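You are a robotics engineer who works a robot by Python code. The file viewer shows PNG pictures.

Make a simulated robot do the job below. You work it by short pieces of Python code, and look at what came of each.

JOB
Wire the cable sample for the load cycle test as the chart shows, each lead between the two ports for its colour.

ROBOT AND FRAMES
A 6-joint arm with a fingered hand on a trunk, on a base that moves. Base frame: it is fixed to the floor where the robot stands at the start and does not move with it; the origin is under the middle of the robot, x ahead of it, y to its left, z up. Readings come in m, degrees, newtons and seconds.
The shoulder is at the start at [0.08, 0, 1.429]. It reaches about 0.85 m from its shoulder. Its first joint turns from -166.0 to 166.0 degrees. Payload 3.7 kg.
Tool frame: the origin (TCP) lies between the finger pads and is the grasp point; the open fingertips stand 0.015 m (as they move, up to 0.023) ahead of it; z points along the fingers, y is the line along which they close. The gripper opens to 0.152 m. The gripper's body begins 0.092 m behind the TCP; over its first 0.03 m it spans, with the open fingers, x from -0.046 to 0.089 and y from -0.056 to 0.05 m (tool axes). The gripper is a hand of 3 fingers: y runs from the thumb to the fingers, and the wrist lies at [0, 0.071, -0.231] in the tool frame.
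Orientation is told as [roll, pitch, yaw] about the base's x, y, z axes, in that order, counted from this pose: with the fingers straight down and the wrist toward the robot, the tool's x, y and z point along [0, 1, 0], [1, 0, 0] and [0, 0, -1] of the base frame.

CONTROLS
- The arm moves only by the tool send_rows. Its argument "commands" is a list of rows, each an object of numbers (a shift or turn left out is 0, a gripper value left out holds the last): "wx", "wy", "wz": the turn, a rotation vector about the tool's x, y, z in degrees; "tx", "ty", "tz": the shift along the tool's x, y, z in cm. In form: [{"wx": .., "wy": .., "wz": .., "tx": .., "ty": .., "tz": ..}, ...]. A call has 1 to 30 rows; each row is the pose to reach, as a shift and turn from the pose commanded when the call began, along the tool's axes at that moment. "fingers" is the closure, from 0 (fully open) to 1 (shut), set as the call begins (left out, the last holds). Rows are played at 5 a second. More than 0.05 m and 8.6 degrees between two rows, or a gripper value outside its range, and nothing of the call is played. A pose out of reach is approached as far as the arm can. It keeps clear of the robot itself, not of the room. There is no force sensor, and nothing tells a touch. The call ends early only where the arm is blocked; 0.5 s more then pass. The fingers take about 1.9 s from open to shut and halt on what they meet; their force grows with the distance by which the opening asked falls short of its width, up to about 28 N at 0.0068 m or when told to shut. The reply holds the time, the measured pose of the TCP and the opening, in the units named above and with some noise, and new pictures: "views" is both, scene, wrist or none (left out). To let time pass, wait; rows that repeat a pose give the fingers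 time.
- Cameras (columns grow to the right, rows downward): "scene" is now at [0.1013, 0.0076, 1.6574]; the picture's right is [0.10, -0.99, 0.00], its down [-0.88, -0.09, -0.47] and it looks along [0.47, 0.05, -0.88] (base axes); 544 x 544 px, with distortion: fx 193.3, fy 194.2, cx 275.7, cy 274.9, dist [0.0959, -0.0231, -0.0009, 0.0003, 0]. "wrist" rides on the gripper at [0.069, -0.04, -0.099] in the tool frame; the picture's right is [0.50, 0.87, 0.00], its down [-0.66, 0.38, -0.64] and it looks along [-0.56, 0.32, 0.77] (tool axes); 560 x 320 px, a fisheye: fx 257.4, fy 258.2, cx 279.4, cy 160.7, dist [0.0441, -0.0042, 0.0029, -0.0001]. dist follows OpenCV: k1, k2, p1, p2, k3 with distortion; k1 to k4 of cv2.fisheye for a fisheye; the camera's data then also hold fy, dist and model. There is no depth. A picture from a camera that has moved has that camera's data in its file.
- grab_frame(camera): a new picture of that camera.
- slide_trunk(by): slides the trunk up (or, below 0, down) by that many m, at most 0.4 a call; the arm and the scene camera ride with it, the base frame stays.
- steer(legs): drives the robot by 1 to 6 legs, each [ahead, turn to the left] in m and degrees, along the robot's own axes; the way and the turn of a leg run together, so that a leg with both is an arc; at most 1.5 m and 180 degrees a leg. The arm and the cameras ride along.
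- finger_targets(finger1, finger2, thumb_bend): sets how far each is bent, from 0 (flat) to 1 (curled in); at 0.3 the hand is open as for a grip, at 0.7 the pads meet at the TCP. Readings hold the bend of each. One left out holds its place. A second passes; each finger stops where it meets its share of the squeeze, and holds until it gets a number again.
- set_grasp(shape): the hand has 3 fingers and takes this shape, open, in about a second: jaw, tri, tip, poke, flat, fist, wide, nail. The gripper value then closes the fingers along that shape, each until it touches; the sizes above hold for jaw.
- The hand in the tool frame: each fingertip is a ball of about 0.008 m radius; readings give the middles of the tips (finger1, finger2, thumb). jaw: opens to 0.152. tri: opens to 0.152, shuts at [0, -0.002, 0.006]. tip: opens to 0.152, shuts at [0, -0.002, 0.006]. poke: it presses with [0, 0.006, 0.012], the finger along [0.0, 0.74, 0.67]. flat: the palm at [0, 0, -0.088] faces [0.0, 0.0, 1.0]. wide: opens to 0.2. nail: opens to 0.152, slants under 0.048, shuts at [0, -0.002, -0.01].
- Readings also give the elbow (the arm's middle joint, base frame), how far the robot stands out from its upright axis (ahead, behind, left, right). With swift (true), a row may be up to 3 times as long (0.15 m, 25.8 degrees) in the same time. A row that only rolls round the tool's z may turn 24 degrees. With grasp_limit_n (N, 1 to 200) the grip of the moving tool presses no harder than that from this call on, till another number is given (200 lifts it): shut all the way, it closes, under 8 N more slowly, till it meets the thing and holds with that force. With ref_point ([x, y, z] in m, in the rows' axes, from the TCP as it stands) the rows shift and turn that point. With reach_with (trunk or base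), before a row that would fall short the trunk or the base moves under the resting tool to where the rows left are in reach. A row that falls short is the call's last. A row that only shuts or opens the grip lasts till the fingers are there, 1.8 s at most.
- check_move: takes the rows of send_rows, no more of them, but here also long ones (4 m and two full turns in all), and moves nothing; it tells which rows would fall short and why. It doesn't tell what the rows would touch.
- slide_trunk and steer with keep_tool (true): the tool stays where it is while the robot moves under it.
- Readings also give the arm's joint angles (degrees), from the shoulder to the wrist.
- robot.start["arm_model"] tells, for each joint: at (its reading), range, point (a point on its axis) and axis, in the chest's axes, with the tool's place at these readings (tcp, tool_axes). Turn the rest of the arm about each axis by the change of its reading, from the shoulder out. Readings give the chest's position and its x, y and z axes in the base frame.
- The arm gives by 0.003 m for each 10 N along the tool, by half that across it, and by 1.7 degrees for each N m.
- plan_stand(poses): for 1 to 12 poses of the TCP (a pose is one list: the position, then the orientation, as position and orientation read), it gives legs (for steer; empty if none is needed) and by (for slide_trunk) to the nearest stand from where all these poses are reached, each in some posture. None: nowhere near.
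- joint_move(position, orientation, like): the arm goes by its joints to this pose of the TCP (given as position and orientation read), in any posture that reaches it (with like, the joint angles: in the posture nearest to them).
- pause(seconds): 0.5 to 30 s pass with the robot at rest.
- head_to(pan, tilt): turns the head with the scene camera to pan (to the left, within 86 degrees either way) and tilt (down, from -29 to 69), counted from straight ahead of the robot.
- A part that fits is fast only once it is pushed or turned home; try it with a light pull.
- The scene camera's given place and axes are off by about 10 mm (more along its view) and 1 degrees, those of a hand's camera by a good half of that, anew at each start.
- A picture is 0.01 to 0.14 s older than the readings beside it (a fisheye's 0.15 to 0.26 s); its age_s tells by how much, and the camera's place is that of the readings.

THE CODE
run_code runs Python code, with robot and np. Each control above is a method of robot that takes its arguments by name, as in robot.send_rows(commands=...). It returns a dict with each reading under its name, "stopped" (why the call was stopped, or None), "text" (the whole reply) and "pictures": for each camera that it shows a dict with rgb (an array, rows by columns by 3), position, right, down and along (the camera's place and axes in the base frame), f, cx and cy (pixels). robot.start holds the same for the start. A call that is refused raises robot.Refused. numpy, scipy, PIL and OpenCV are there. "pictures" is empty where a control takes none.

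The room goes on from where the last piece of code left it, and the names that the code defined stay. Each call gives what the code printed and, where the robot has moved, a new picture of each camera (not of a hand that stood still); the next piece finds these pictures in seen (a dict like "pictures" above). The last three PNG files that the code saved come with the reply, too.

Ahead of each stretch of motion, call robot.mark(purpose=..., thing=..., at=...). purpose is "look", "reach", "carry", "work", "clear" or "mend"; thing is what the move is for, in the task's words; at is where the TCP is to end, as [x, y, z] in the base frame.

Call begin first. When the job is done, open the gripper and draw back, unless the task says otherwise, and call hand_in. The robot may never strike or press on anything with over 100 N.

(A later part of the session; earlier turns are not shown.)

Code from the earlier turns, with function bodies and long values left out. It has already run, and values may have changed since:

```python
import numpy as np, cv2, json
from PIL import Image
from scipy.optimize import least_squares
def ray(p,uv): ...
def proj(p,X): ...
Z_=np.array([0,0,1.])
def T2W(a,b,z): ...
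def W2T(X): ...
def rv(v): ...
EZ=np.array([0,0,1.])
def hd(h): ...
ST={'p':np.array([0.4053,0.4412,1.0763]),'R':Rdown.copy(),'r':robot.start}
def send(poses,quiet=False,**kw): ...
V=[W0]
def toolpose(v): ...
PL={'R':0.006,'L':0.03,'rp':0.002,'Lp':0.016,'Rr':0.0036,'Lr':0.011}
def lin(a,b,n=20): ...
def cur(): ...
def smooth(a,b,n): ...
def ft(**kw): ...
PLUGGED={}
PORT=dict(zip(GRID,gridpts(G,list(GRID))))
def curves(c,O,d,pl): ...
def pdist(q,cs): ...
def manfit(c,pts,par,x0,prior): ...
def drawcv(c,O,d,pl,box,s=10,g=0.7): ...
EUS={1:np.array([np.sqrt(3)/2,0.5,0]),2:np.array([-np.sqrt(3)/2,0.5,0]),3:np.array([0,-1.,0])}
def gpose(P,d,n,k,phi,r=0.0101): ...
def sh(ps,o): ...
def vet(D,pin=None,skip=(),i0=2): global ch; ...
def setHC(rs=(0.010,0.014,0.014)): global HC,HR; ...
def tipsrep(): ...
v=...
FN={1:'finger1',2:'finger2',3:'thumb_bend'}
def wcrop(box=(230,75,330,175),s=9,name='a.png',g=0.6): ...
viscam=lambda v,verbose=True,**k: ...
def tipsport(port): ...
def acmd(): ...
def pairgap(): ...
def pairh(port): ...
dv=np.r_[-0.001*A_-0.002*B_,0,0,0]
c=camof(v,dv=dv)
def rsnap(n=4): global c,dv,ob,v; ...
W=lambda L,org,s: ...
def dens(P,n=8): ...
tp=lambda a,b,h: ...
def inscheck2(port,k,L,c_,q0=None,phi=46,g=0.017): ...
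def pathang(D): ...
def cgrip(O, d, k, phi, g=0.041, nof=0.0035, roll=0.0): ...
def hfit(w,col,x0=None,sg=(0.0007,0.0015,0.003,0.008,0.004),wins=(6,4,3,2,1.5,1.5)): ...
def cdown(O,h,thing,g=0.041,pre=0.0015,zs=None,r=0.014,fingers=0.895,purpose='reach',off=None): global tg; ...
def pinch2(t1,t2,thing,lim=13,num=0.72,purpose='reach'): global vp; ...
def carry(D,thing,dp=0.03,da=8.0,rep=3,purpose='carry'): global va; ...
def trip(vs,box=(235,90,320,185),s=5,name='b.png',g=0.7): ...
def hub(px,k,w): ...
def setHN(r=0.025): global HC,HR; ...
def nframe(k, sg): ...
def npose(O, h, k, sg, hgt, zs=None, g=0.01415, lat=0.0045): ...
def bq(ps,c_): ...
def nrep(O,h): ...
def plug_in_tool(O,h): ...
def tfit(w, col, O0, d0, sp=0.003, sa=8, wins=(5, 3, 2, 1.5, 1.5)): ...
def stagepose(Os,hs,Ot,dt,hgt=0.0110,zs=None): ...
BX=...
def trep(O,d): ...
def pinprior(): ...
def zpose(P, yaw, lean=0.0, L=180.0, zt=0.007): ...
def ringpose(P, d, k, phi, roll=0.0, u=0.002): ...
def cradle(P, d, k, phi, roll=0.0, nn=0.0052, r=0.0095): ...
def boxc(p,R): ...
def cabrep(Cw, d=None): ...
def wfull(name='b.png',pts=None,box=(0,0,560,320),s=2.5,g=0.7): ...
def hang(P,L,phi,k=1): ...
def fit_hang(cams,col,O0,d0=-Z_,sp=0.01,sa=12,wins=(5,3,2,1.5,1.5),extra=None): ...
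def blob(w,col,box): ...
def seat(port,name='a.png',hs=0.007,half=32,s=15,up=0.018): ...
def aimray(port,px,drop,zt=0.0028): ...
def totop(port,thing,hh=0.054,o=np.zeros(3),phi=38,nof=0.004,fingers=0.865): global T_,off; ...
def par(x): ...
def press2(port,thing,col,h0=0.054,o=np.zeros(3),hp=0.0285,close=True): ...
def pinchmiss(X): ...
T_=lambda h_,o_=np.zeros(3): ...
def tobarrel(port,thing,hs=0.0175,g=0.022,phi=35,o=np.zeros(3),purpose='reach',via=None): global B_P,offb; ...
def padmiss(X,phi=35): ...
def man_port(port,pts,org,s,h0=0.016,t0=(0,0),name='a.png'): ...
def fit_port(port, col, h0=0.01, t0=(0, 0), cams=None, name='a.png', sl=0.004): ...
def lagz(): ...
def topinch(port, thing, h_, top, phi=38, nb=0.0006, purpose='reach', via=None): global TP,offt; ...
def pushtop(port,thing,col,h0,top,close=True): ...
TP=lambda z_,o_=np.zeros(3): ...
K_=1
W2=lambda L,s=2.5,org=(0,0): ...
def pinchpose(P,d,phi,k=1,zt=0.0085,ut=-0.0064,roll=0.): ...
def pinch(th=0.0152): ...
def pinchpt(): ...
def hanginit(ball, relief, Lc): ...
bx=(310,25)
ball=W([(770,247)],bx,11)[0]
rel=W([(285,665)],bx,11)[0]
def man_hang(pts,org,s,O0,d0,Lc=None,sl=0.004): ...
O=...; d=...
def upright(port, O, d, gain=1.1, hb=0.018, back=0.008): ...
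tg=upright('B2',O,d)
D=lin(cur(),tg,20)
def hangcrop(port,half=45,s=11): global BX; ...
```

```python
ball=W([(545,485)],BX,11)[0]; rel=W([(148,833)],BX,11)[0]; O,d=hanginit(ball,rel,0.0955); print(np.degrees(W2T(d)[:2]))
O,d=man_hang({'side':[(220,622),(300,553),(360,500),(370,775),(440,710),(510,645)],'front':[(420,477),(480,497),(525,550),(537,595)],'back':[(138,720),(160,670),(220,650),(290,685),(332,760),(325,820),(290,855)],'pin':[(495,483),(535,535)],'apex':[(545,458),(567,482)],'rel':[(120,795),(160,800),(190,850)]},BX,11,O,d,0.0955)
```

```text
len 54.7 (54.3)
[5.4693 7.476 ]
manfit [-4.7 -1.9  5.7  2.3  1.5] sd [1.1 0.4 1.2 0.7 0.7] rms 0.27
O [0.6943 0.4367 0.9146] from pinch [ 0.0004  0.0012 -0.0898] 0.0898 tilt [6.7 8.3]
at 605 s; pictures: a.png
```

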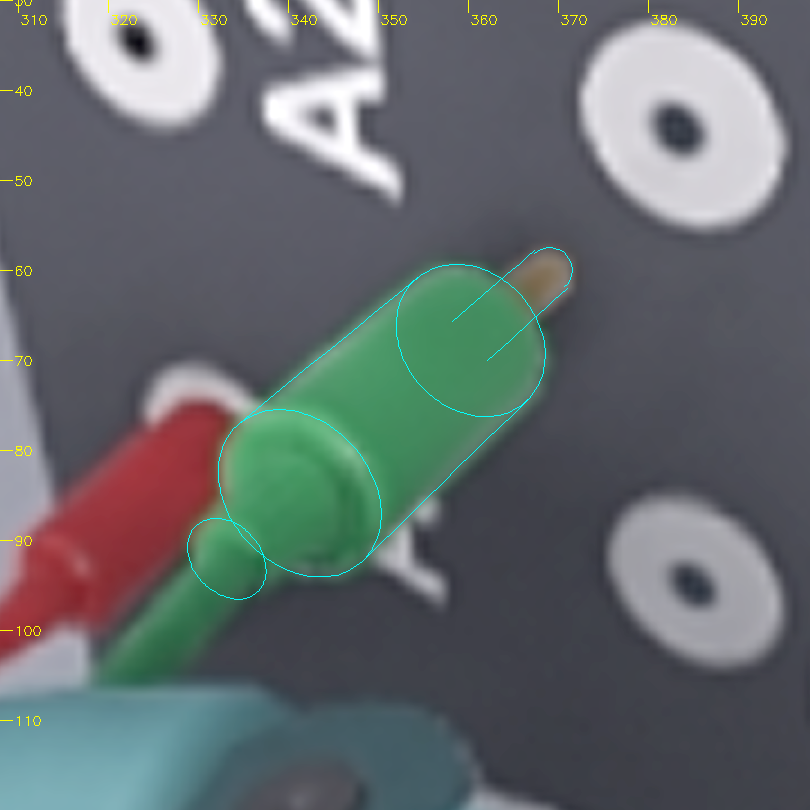

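```python
Fr_,s0=aimray('B2',ball,0.108)
robot.mark(purpose='carry',thing='free green plug to B2',at=Fr_(0.011)[0].tolist()); send(smooth(cur(),Fr_(0.011),5)+[Fr_(0.011)]*4); rsnap(4)
def portcrop(port,half=25,s=18,g=0.7):
    global BX
    u=proj(c,PORT[port]+0.008*Z_)[0].round().astype(int); BX=(int(u[0]-half),int(max(0,u[1]-half))); wcrop((*BX,BX[0]+2*half,BX[1]+2*half),s,'a.png',g); print(BX,'port px',proj(c,PORT[port])[0].round(1))
portcrop('B2')
```

```text
ball rel port [ 1.8  4.6 20.7] off the line [ -6.4  -9.7 -10.1] ray [ 0.44  0.49 -0.75] s0 10.4
t 606.9 stopped None tcp [0.6763 0.424  0.9937] err mm [-4.3  0.6 -0.2] rot [ 0.2 -0.  -0.1] q [-21.5, 18.4, 0.0, 82.8, -60.6, -48.8, -80.9] w 0.0101 bend [0.65, 0.68, 0.69] chz 1.4154
rings {'B1': 36, 'B2': 29, 'B3': 14, 'A1': 14, 'A2': 36, 'A3': 7, 'OUT-': 20, 'EARTH': 8, 'OUT+': 6} dv [-0.4 -1.4 -0.1] [ 0.32 -0.02  0.31] med 0.12 actual-cmd [-3.7 -0.8  2.1]
(340, 38) port px [370.2  58.6]
at 607 s; pictures: scene, wrist, a.png
```

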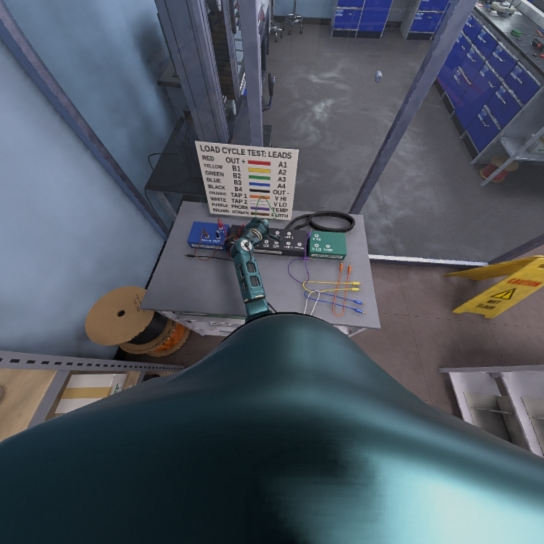

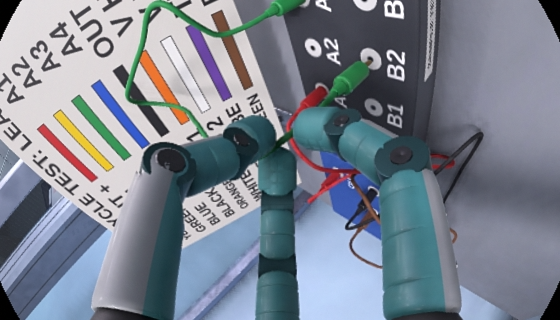

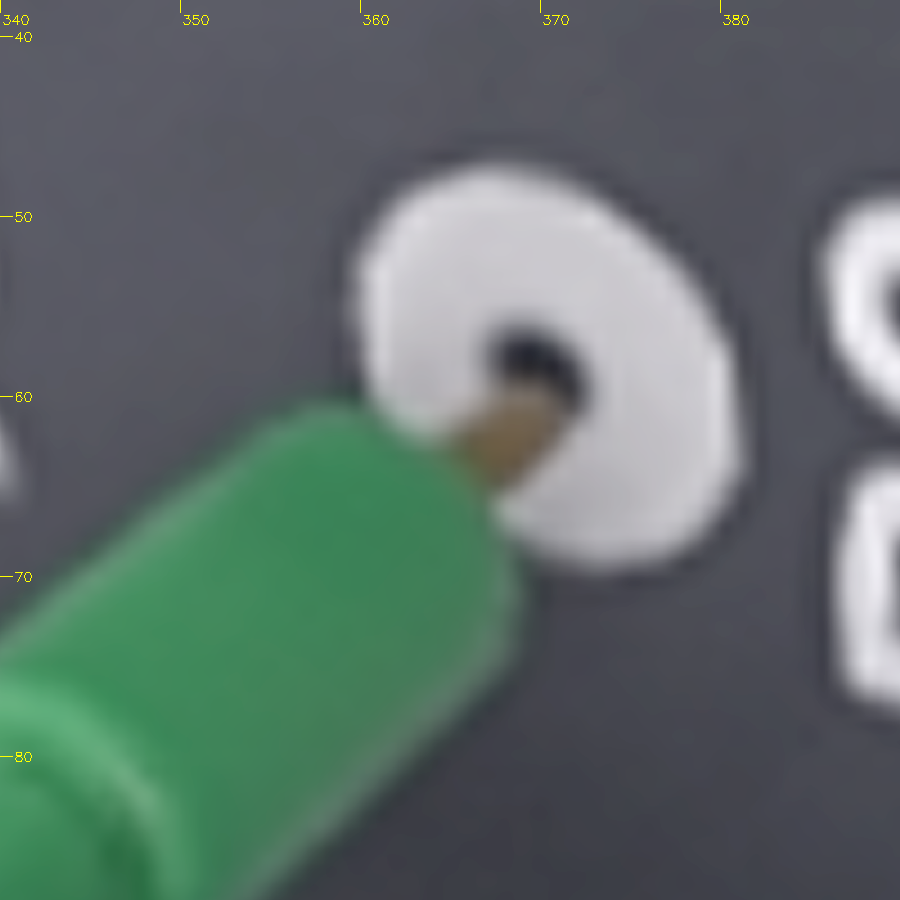

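```python
ball=W([(520,428)],BX,18)[0]; Fr_,s0=aimray('B2',ball,0.108)
def enter(port,thing,s0,s1=-0.006,dz=0.009,side=np.zeros(3)):
    ss=np.arange(s0-0.002,s1-1e-6,-0.002); last=Fr_(ss[-1]); rows=[Fr_(x) for x in ss]+[(last[0]-f*dz*Z_+f*side,last[1]) for f in (0.25,0.5,0.75,1,1,1)]
    robot.mark(purpose='carry',thing=thing+' into '+port,at=rows[-1][0].tolist()); send(rows); rsnap(4); portcrop(port,40,11)
enter('B2','green plug',s0,side=T2W(0.001,0.002,0))
```

```text
ball rel port [-4.7 -3.6 10.3] off the line [ 0.5 -1.1 -0.4] ray [ 0.44  0.5  -0.75] s0 9.5
t 609.6 stopped None tcp [0.6844 0.432  0.9752] err mm [-3.9  0.7  1.1] rot [ 0.2 -0.2  0.1] q [-22.3, 20.2, 0.0, 75.9, -65.2, -47.1, -74.2] w 0.0101 bend [0.65, 0.68, 0.69] chz 1.4157
rings {'B1': 22, 'B2': 28, 'B3': 10, 'A1': 13, 'A2': 36, 'A3': 6, 'OUT-': 27, 'EARTH': 21, 'OUT+': 17} dv [-0.1 -1.1 -0.2] [ 0.35 -0.04  0.33] med 0.13 actual-cmd [-5.1  0.4  2.7]
(319, 27) port px [364.6  61.4]
at 610 s; pictures: scene, wrist, a.png
```

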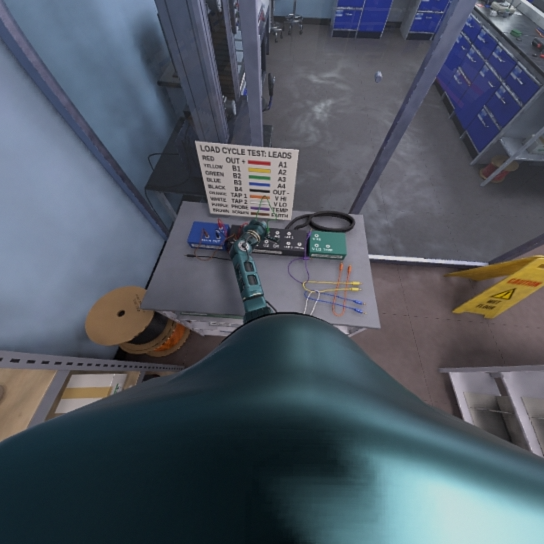

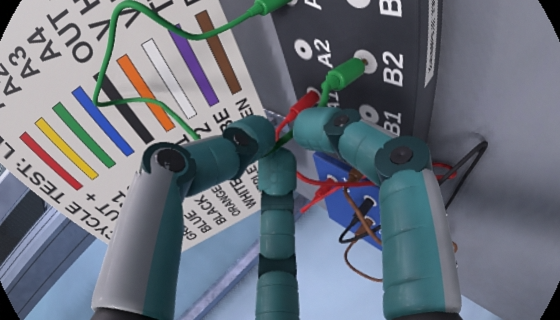

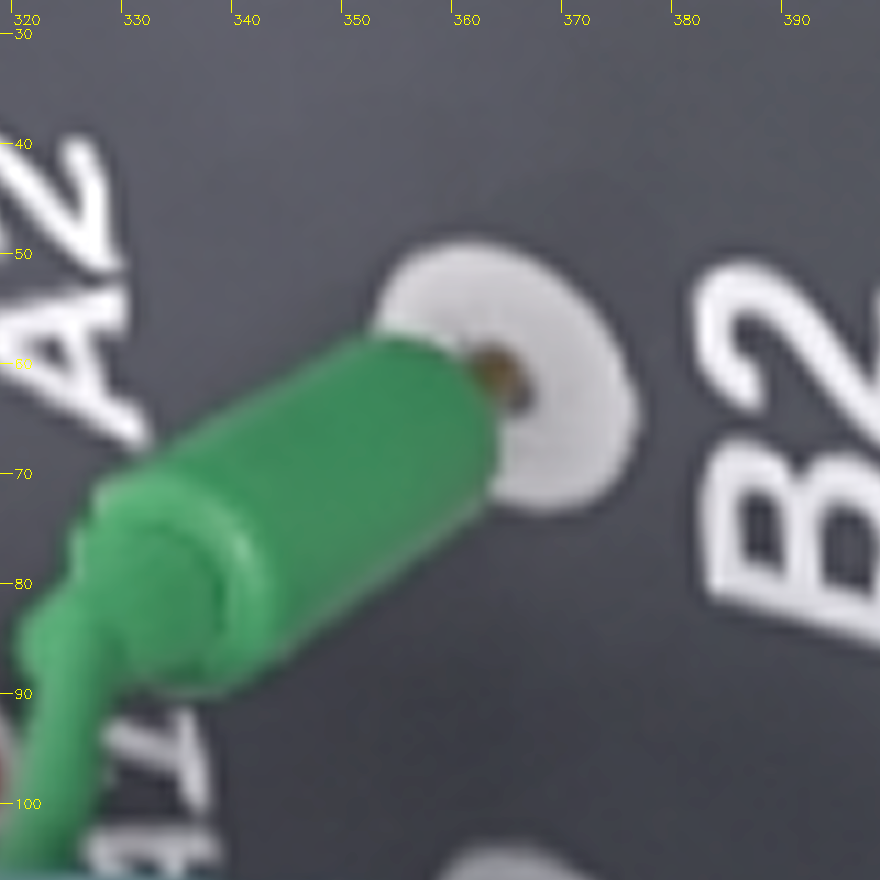

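```python
O,d=man_port('B2',{'side':[(170,452),(260,398),(350,345),(300,640),(380,585),(460,522)],'front':[(400,331),(455,355),(490,410),(497,455)],'back':[(100,492),(160,472),(225,510),(268,580),(268,650),(220,697)]},BX,11); print(W2T(O-PORT['B2']),np.degrees(W2T(d)[:2]))
```

```text
manfit [ 14.3  -5.1 -12.4  -0.5  -0.5] sd [0.8 0.6 0.5 0.4 0.2] rms 0.4
[-0.0014 -0.0037  0.0139] [ 4.969  12.2755]
at 610 s; pictures: a.png
```

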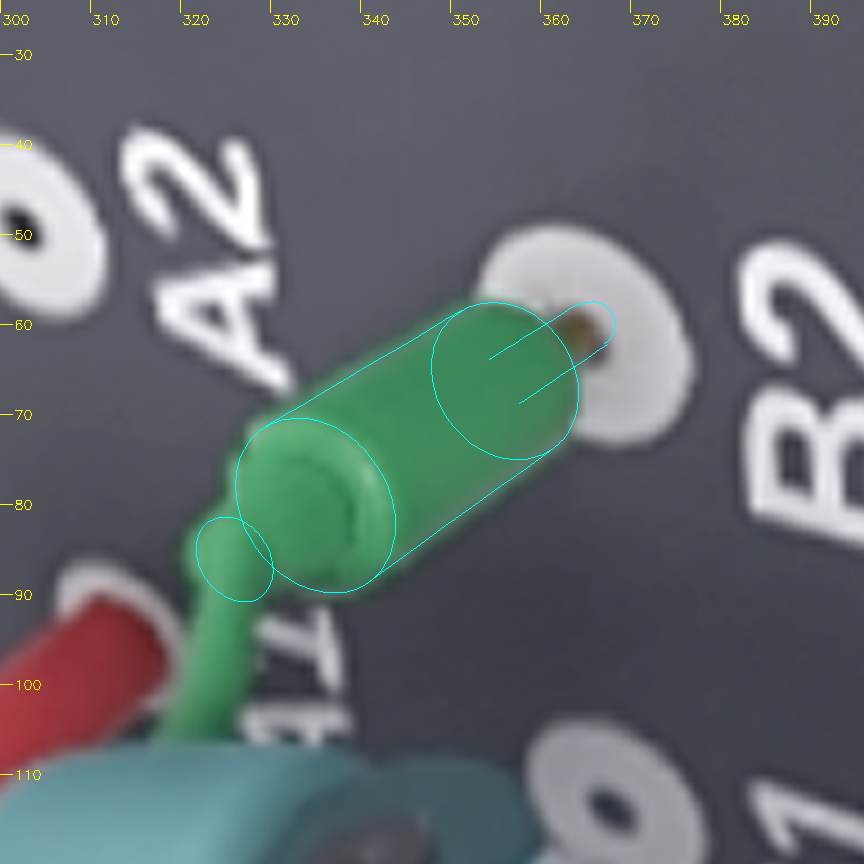

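```python
tg=(cur()[0]+T2W(0.005,0.014,0.002),cur()[1]); robot.mark(purpose='carry',thing='green plug into B2',at=tg[0].tolist()); send(smooth(cur(),tg,5)+[tg]*2); rsnap(4); portcrop('B2',40,11)
```

```text
t 611.3 stopped None tcp [0.6886 0.4459 0.9767] err mm [-4.7  0.6  0.6] rot [ 0.2 -0.3 -0.1] q [-23.7, 22.1, 0.0, 73.0, -66.6, -48.0, -72.3] w 0.01 bend [0.65, 0.68, 0.69] chz 1.4157
rings {'B1': 36, 'B2': 27, 'A1': 13, 'A2': 36, 'OUT-': 15, 'EARTH': 13, 'OUT+': 12} dv [ 0.4 -2.1  0.6] [ 0.22 -0.06  0.2 ] med 0.13 actual-cmd [-4.3 -0.5  1.7]
(326, 11) port px [371.2  46.3]
at 611 s; pictures: scene, wrist, a.png
```

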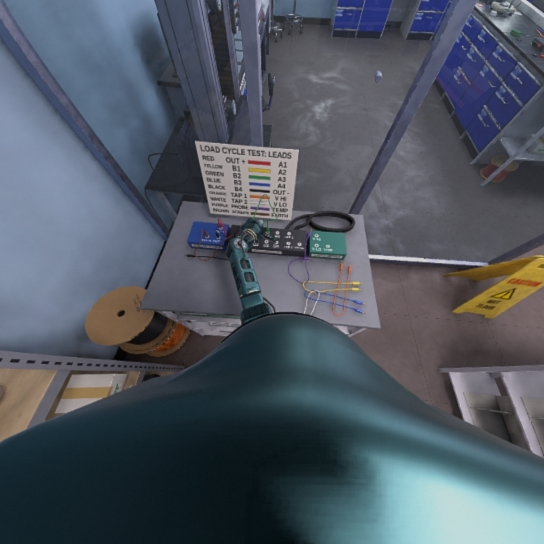

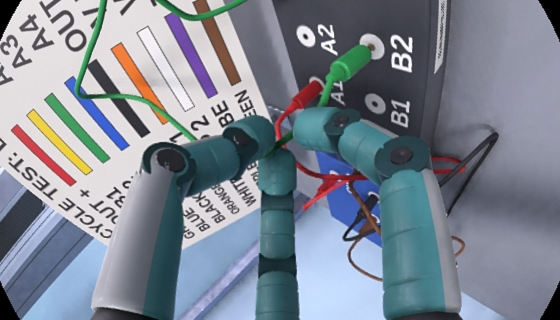

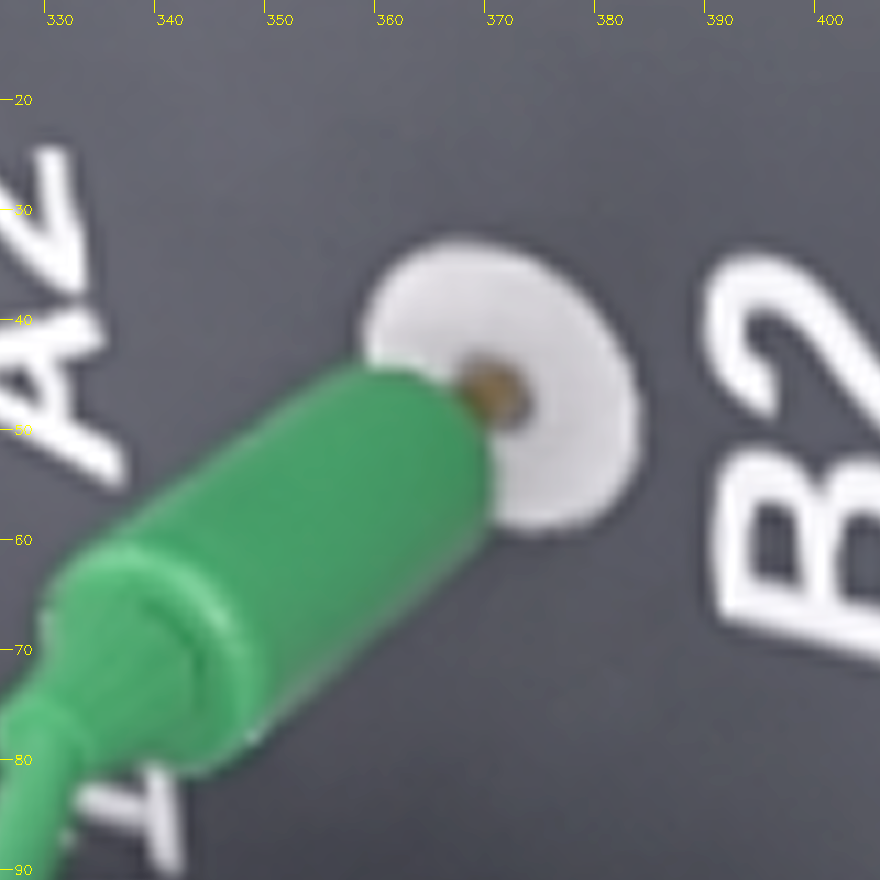

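```python
O,d=man_port('B2',{'side':[(130,533),(220,463),(310,393),(290,705),(370,633),(450,562)],'front':[(390,366),(450,388),(485,440),(493,490)],'back':[(42,610),(70,562),(130,543),(200,572),(255,655),(255,735),(195,778)]},BX,11); print(W2T(O-PORT['B2']),np.degrees(W2T(d)[:2]), W2T(pinchpt()-PORT['B2']))
```

```text
manfit [15.8 -4.5 -6.5 -0.7 -0.3] sd [0.8 0.5 0.5 0.3 0.2] rms 0.47
[-0.0017 -0.0024  0.0157] [4.508  6.5093] [0.002  0.0096 0.1027]
at 611 s; pictures: a.png
```

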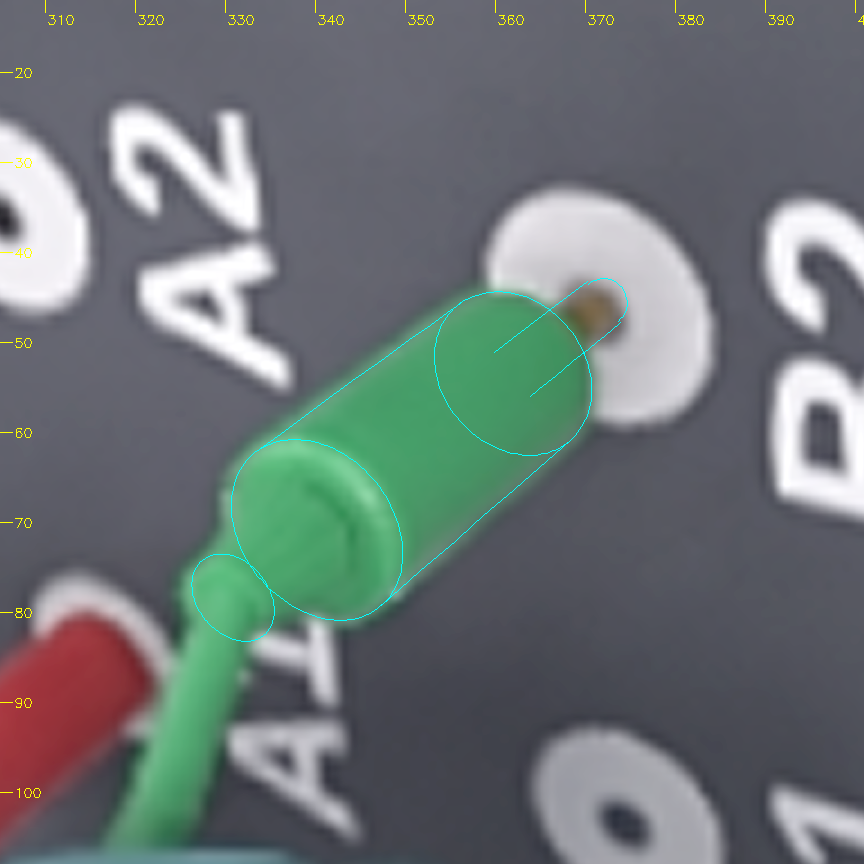

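```python
tg=(cur()[0]+T2W(0.009,0.008,0.0),cur()[1]); robot.mark(purpose='carry',thing='green plug into B2',at=tg[0].tolist()); send(smooth(cur(),tg,4)+[tg]*2); rsnap(4); portcrop('B2',40,11)
```

```text
t 612.6 stopped None tcp [0.6991 0.4526 0.9769] err mm [-3.2 -0.6  0.8] rot [ 0.2 -0.3 -0.1] q [-24.1, 24.5, 0.0, 69.3, -67.9, -47.9, -70.5] w 0.01 bend [0.65, 0.68, 0.69] chz 1.4157
rings {'B1': 36, 'B2': 28, 'A1': 15, 'A2': 36, 'OUT-': 9, 'OUT+': 10} dv [-0.6 -1.4 -0.2] [ 0.22 -0.02  0.22] med 0.1 actual-cmd [-4.4 -0.6  2.5]
(337, 2) port px [382.9  37.5]
at 613 s; pictures: scene, wrist, a.png
```

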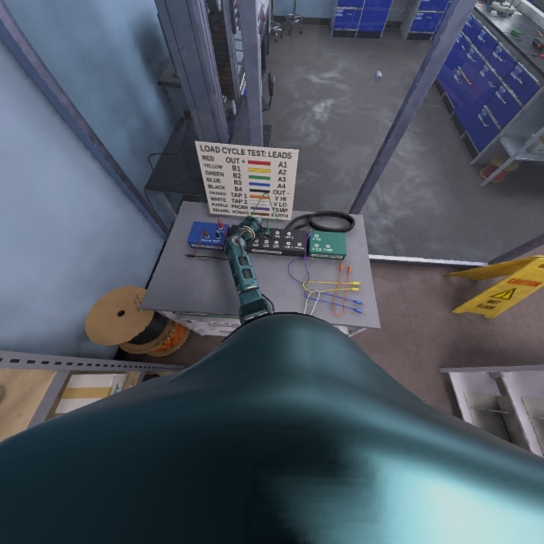

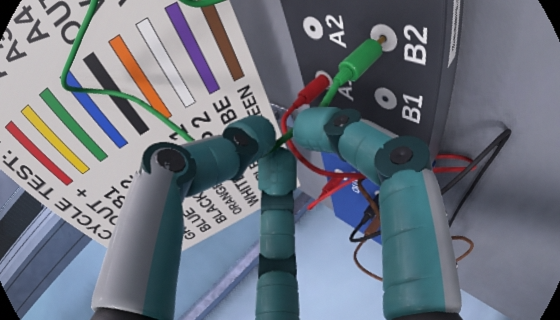

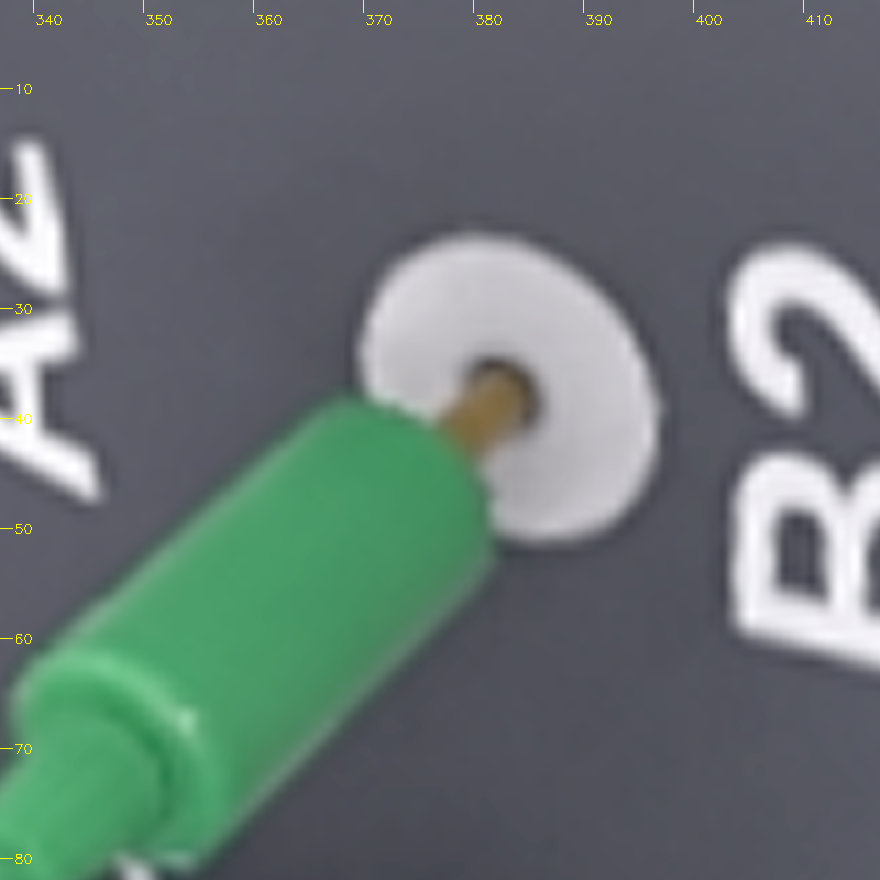

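```python
O,d=man_port('B2',{'side':[(110,595),(200,515),(290,430),(250,805),(350,705),(450,602)],'front':[(360,396),(425,418),(475,470),(495,535)],'back':[(12,700),(40,660),(90,650),(165,685),(218,760),(222,830)],'pin':[(450,407),(490,450)]},BX,11); print(W2T(O-PORT['B2']),np.degrees(W2T(d)[:2]), W2T(pinchpt()-PORT['B2']))
```

```text
manfit [14.9  1.   2.7 -0.5 -0.1] sd [0.7 0.5 0.6 0.3 0.2] rms 0.37
[-0.0001  0.0004  0.0148] [-1.0464 -2.7357] [0.0108 0.0176 0.1035]
at 613 s; pictures: a.png
```

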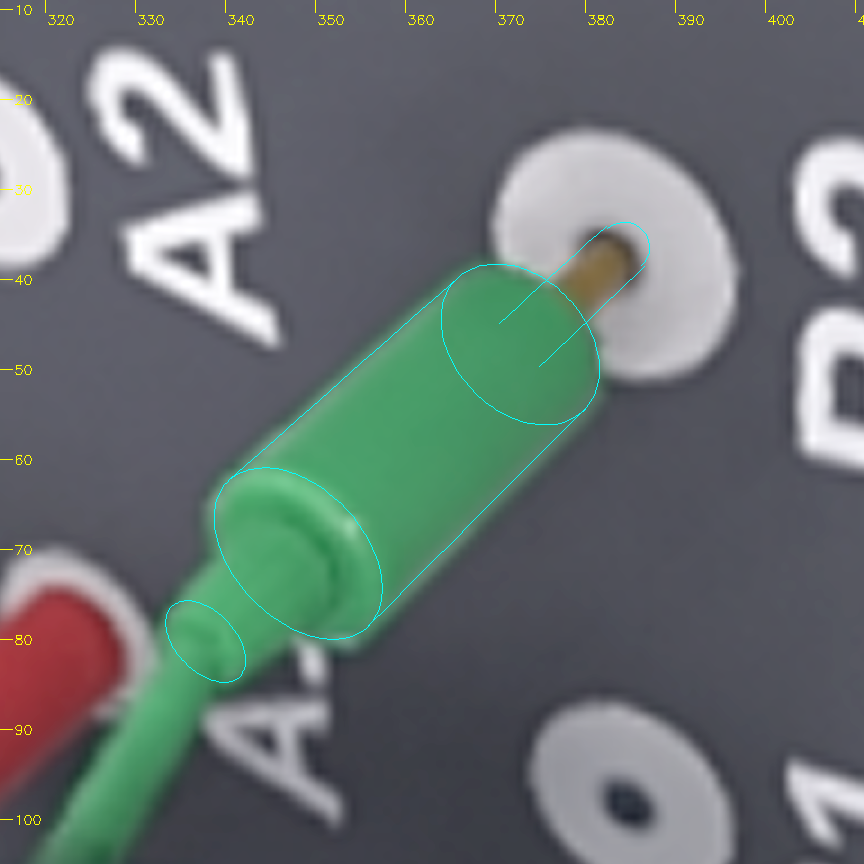

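```python
LL=205; offt=acmd(); t1=sh(gpose(PORT['B2']+0.082*Z_+T2W(0.002,0.004,0),-Z_,hd(LL),1,42,0.0105),offt); setHC((0.018,0.018,0.018)); vet(lin(cur(),t1,10))
robot.mark(purpose='reach',thing='top of green plug in B2',at=t1[0].tolist()); send([cur()]+smooth(cur(),t1,5)+[t1]*2,fingers=0.865); rsnap(4); wfull('b.png',box=(180,0,460,220),s=4); portcrop('B2',45,11)
```

```text
q end [-17.  23.   0.  72. -46. -38. -91.] margin 65.6 min|q6| 38.0 {'table': (105, 2, 9), 'box': (52, 2, 9), 'chart': (97, 14, 2), 'plugs': (60, 12, 9)}
t 614.4 stopped None tcp [0.6901 0.4381 0.9562] err mm [-2.9  0.6  0.3] rot [ 0.  -0.2  0.2] q [-17.0, 21.9, 0.0, 73.8, -45.9, -38.4, -91.9] w 0.0201 bend [0.64, 0.65, 0.65] chz 1.4157
rings {'B1': 4, 'B2': 31, 'A1': 25, 'A2': 36, 'OUT-': 12, 'EARTH': 17, 'OUT+': 26} dv [ 0.7 -1.5  0.9] [0.38 0.06 0.32] med 0.12 actual-cmd [-3.1 -1.9  1.5]
(294, 24) port px [344.1  62.3]
at 614 s; pictures: scene, wrist, b.png, a.png
```

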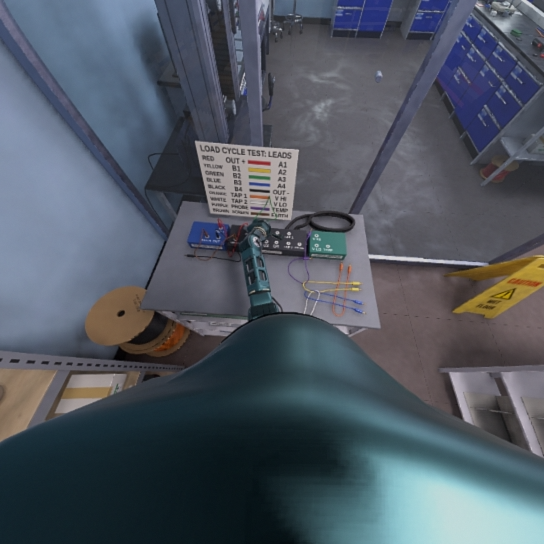

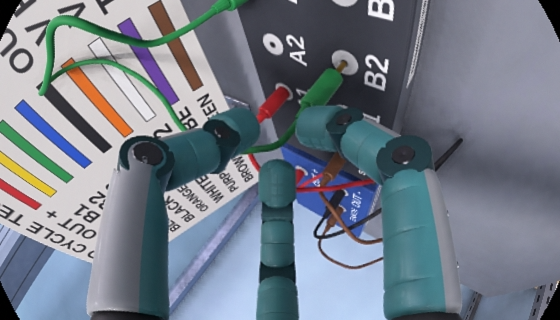

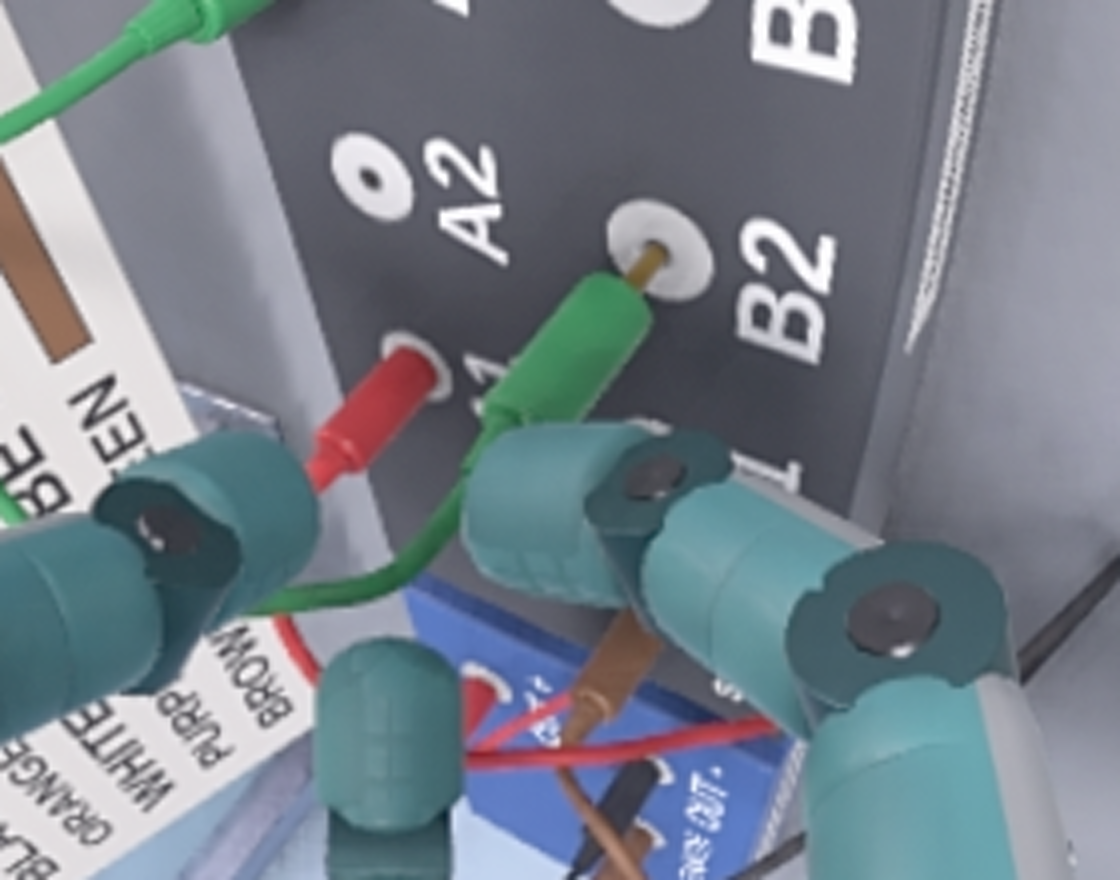

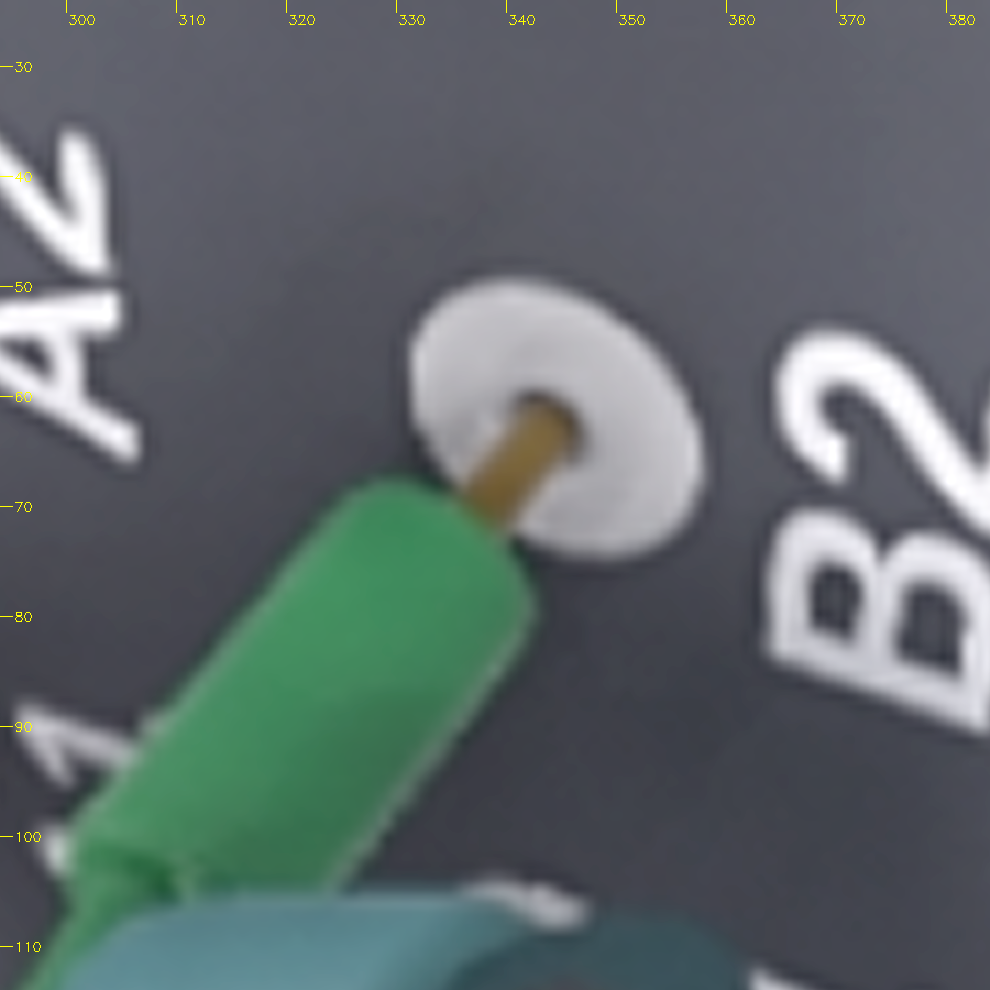

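```python
O,d=man_port('B2',{'side':[(130,757),(210,667),(300,555),(365,845),(430,758),(500,668)],'front':[(385,478),(440,492),(510,548),(537,600)],'back':[(68,850),(110,822)],'pin':[(485,478),(515,437),(520,512),(550,470)]},BX,11); print(W2T(O-PORT['B2']),np.degrees(W2T(d)[:2]))
```

```text
manfit [13.5  4.1  7.1 -0.4  0.2] sd [0.7 1.1 1.6 0.3 0.2] rms 0.53
[0.0005 0.0017 0.0134] [-4.0679 -7.1024]
at 614 s; pictures: a.png
```

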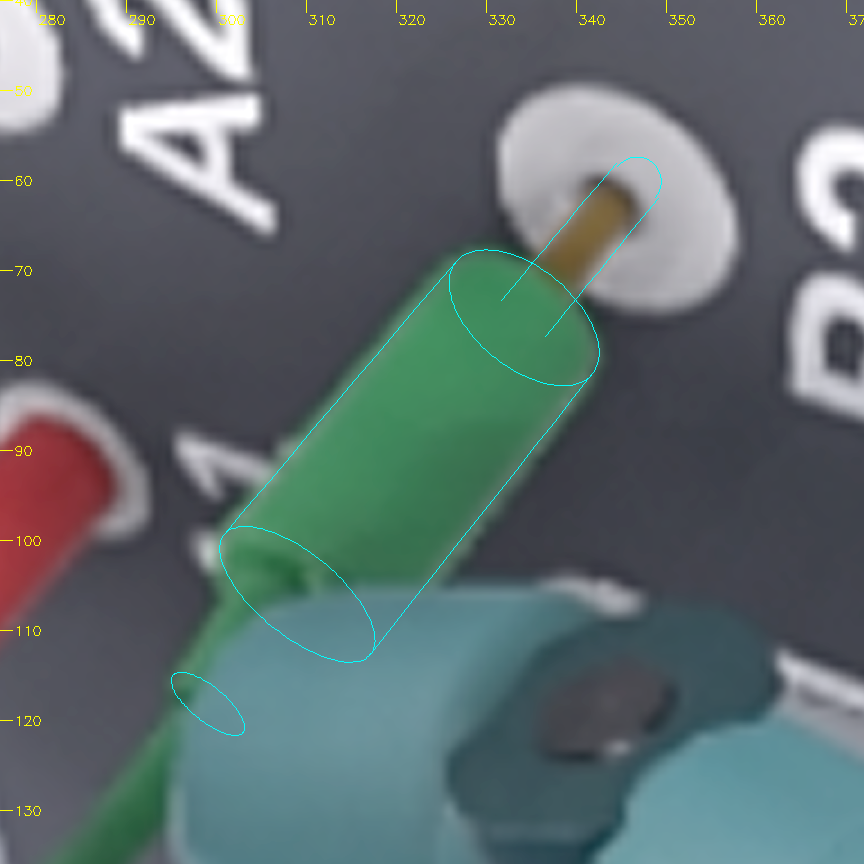

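```python
top=T2W(0.0037,0.0066,0); h_=0.0535
topinch('B2','green plug in B2',h_,top); wcrop((230,90,340,190),9,'a.png')
```

```text
q end [-17.  25.   0.  61. -52. -35. -85.] margin 58.9 min|q6| 35.0 {'table': (60, 0, 80), 'box': (7, 0, 80), 'chart': (97, 14, 67), 'plugs': (35, 14, 80)}
t 615.7 stopped None tcp [0.6906 0.4415 0.9277] err mm [-3.5 -0.2 -0.9] rot [ 0.2 -0.1  0.2] q [-17.7, 24.6, 0.0, 66.3, -47.8, -38.3, -90.0] w 0.0202 bend [0.64, 0.65, 0.65] chz 1.4157
rings {'SCREEN': 27, 'B2': 33, 'B3': 16, 'A1': 25, 'A2': 36, 'A3': 8, 'OUT-': 18, 'EARTH': 13} dv [ 0.7 -0.6  0. ] [ 0.38 -0.03  0.31] med 0.13 actual-cmd [-3.5 -1.1  2.4]
offset error [-0.4  0.8  0.4]
point from the pads (side,n,down) mm [1.  0.5 0.4] px of pads [266.9 152.1] px of point [267.  150.3]
at 616 s; pictures: scene, wrist, a.png
```

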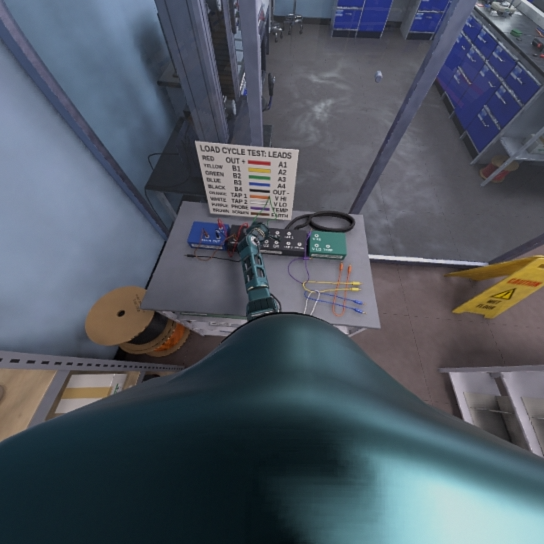

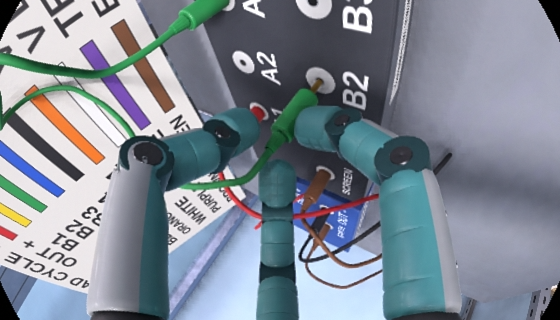

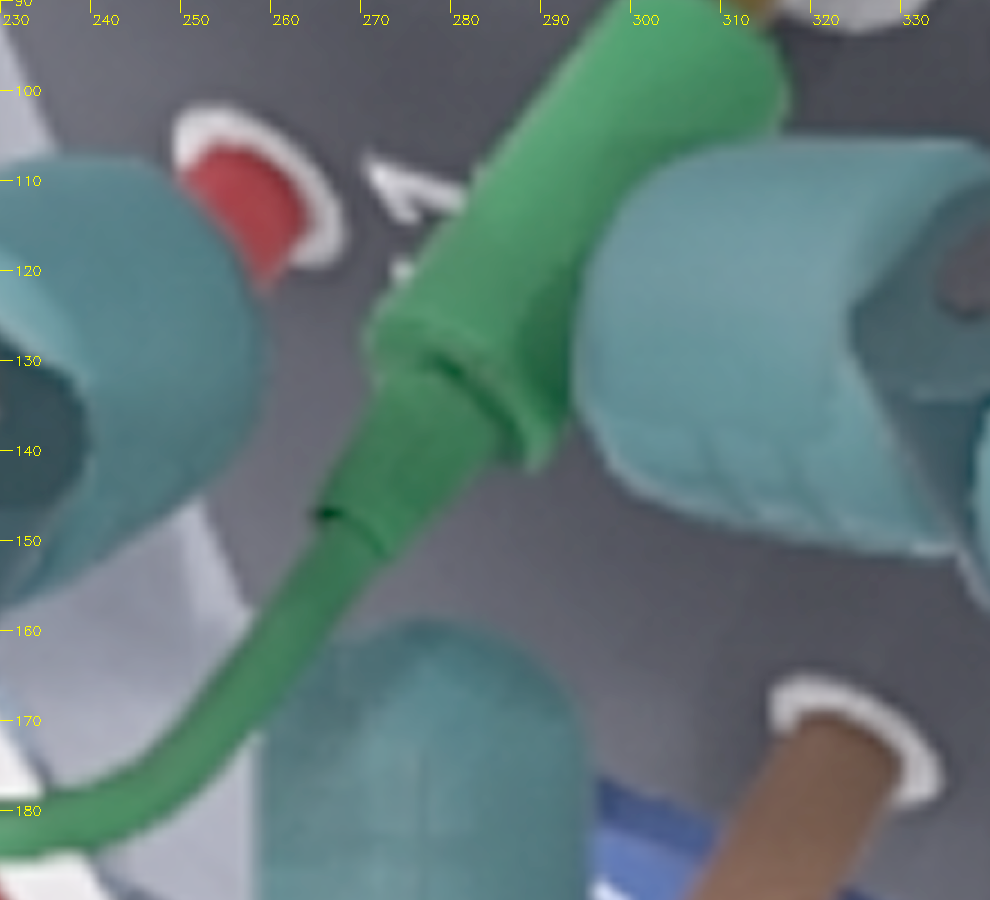

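```python
O,d=man_port('B2',{'side':[(420,268),(500,158),(570,60),(558,440)],'front':[(790,95),(775,50)],'back':[(362,345),(385,318),(450,328),(520,385),(545,460)],'rel':[(316,515),(345,513),(385,545)]},(230,90),9,h0=0.0145,t0=(4,7)); print(W2T(O-PORT['B2']),np.degrees(W2T(d)[:2])); Xr=O-0.0393*d; print(W2T(Xr-PORT['B2'])); pinchmiss(Xr)
```

```text
manfit [14.8  1.5  4.3 -0.2 -0.1] sd [0.4 0.6 0.9 0.3 0.3] rms 0.65
[0.0003 0.0009 0.0147] [-1.5293 -4.2731]
[0.0013 0.0038 0.0539]
point from the pads (side,n,down) mm [ 2.5  3.9 -0. ] px of pads [266.9 152.1] px of point [269.3 149.4]
at 616 s; pictures: a.png
```

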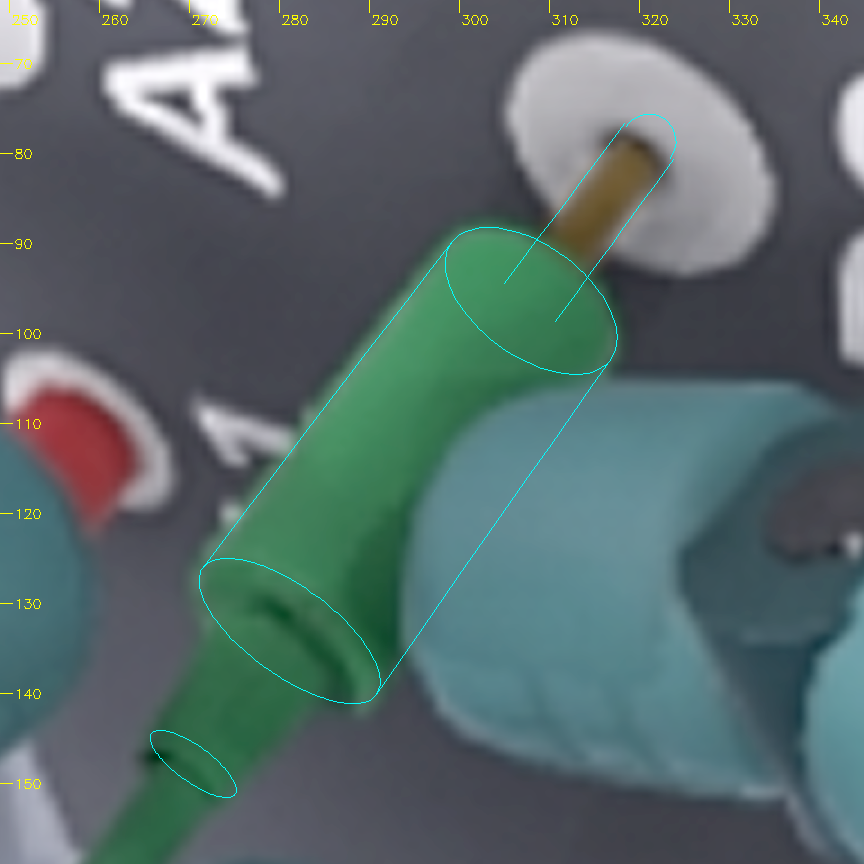

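```python
def man_port2(port,obs,h0=0.015,t0=(0,0)):
    def par(x):
        d=T2W(-np.tan(np.radians(x[1]*1000)),-np.tan(np.radians(x[2]*1000)),-1.); d/=np.linalg.norm(d); return PORT[port]+np.r_[x[3:5],0]-x[0]*d,d,PL
    x0=np.array([h0,t0[0]/1000,t0[1]/1000,0,0])
    def res(x):
        out=[]
        for cc,pts,org,s in obs:
            cv=curves(cc,*par(x)); out+=[pdist(np.array((org[0]+q[0]/s,org[1]+q[1]/s)),cv[k])/0.4 for k in pts for q in pts[k]]
        return np.r_[out,(x-x0)/[0.008,0.015,0.015,0.0004,0.0004]]
    s=least_squares(res,x0,x_scale=0.001); print('joint',(s.x*1000).round(1),'sd',(np.sqrt(np.diag(np.linalg.pinv(s.jac.T@s.jac)))*1000).round(1)); O,d,_=par(s.x); return O,d
cA=viscam(V[-2])[0]
O,d=man_port2('B2',[(cA,{'side':[(130,757),(210,667),(300,555),(365,845),(430,758),(500,668)],'front':[(385,478),(440,492),(510,548),(537,600)],'back':[(68,850),(110,822)]},(294,24),11),(c,{'side':[(420,268),(500,158),(570,60),(558,440)],'front':[(790,95),(775,50)],'back':[(362,345),(385,318),(450,328),(520,385),(545,460)],'rel':[(316,515),(345,513),(385,545)]},(230,90),9)])
Xr=O-0.0393*d; print(W2T(Xr-PORT['B2'])); pinchmiss(Xr)
```

```text
rings {'B1': 4, 'B2': 31, 'A1': 25, 'A2': 36, 'OUT-': 12, 'EARTH': 17, 'OUT+': 26} dv [ 0.7 -1.5  0.9] [0.38 0.06 0.32] med 0.12 actual-cmd [-3.1 -1.9  1.5]
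joint [14.7  1.9  4.8 -0.4 -0.2] sd [0.3 0.5 0.8 0.3 0.2]
[0.0015 0.0041 0.0538]
point from the pads (side,n,down) mm [2.3 3.6 0.1] px of pads [266.9 152.1] px of point [269.3 149.4]
at 616 s; pictures: none, as the robot has not moved
```

```python
def pushtop(port,thing,col,h0,top,close=True,of=np.zeros(3),pre=True):
    robot.mark(purpose='work',thing='press '+thing+' home',at=TP(0.030)[0].tolist())
    if close:
        if pre and np.linalg.norm(TP(h0,top)[0]-cur()[0])>0.001: send([TP(h0,top)]*2,quiet=True)
        ft(**{FN[j]:0.705 for j in (1,2,3) if j!=K_}); tipsrep(); t_=np.array(ST['r']['fingertips']); rr=[np.hypot(*t_[j-1,:2]) for j in (1,2,3) if j!=K_]
        if pairgap()<0.0152 or abs(rr[0]-rr[1])>0.006: print('pinch not as expected'); rsnap(3); wcrop(); return False
    n=hd(LL); z0=ST['r']['position'][2]-cur()[0][2]; lag=lambda:ST['r']['position'][2]-cur()[0][2]-z0
    hs=np.arange(h0-0.003,0.0365,-0.003); k_=[TP(h0,of+0.4*top),TP(h0-0.001,of)]+[TP(x_,of+n*min(0.0008,0.0002*i)) for i,x_ in enumerate(hs)]
    send(k_+[TP(0.036,of+0.001*n)]*2); tipsrep(); print('lag',round(lag()*1000,1))
    if lag()>0.0105: rsnap(3); tipsport(port); seat(port,hs=0.0015,half=45,s=10); print('jam'); return False
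    send([TP(0.032,of+0.0012*n)]+[TP(0.028,of+0.0015*n)]*3); tipsrep(); print('lag',round(lag()*1000,1)); rsnap(3); tipsport(port); hh=pairh(port)
    if not 0.0345<hh<0.0395: print('height not as at home',hh); seat(port,hs=0.0015,half=45,s=10); return False
    robot.mark(purpose='work',thing='light pull on '+thing,at=TP(0.0415)[0].tolist())
    send([TP(0.035,of),TP(hh+0.002,of)]+[TP(hh+0.003,of)]*3); tipsrep(); rsnap(3); tipsport(port); rose=pairh(port)-hh; print('rose by',round(rose*1000,1)); seat(port,hs=0.0015,half=45,s=10)
    if rose<0.0035: PLUGGED[port]=col
    return True
top=T2W(0.0018,0.0044,0); pushtop('B2','green plug in B2','green',0.0538,top)
```

```text
t 617.8 stopped None tcp [0.6886 0.4379 0.9286] err mm [-4.  -0.8 -0.3] rot [ 0.1 -0.2  0.1] q [-17.5, 24.1, 0.0, 67.1, -47.2, -38.4, -90.9] w 0.0101 bend [0.64, 0.71, 0.69] chz 1.4155
tips r,z [(0.0189, 0.0067), (0.0087, 0.0054), (0.0079, 0.0056)]
tips [[16.5, 9.2, 6.7], [-7.5, 4.5, 5.4], [-0.7, -7.9, 5.6]] gap 14.1
pinch not as expected
rings {'SCREEN': 27, 'B2': 31, 'B3': 20, 'A1': 21, 'A2': 36, 'A3': 10, 'OUT-': 17, 'EARTH': 17} dv [ 1.2 -1.6  0.3] [0.41 0.04 0.2 ] med 0.14 actual-cmd [-3.5 -1.   2.3]
at 618 s; pictures: scene, wrist, a.png
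```

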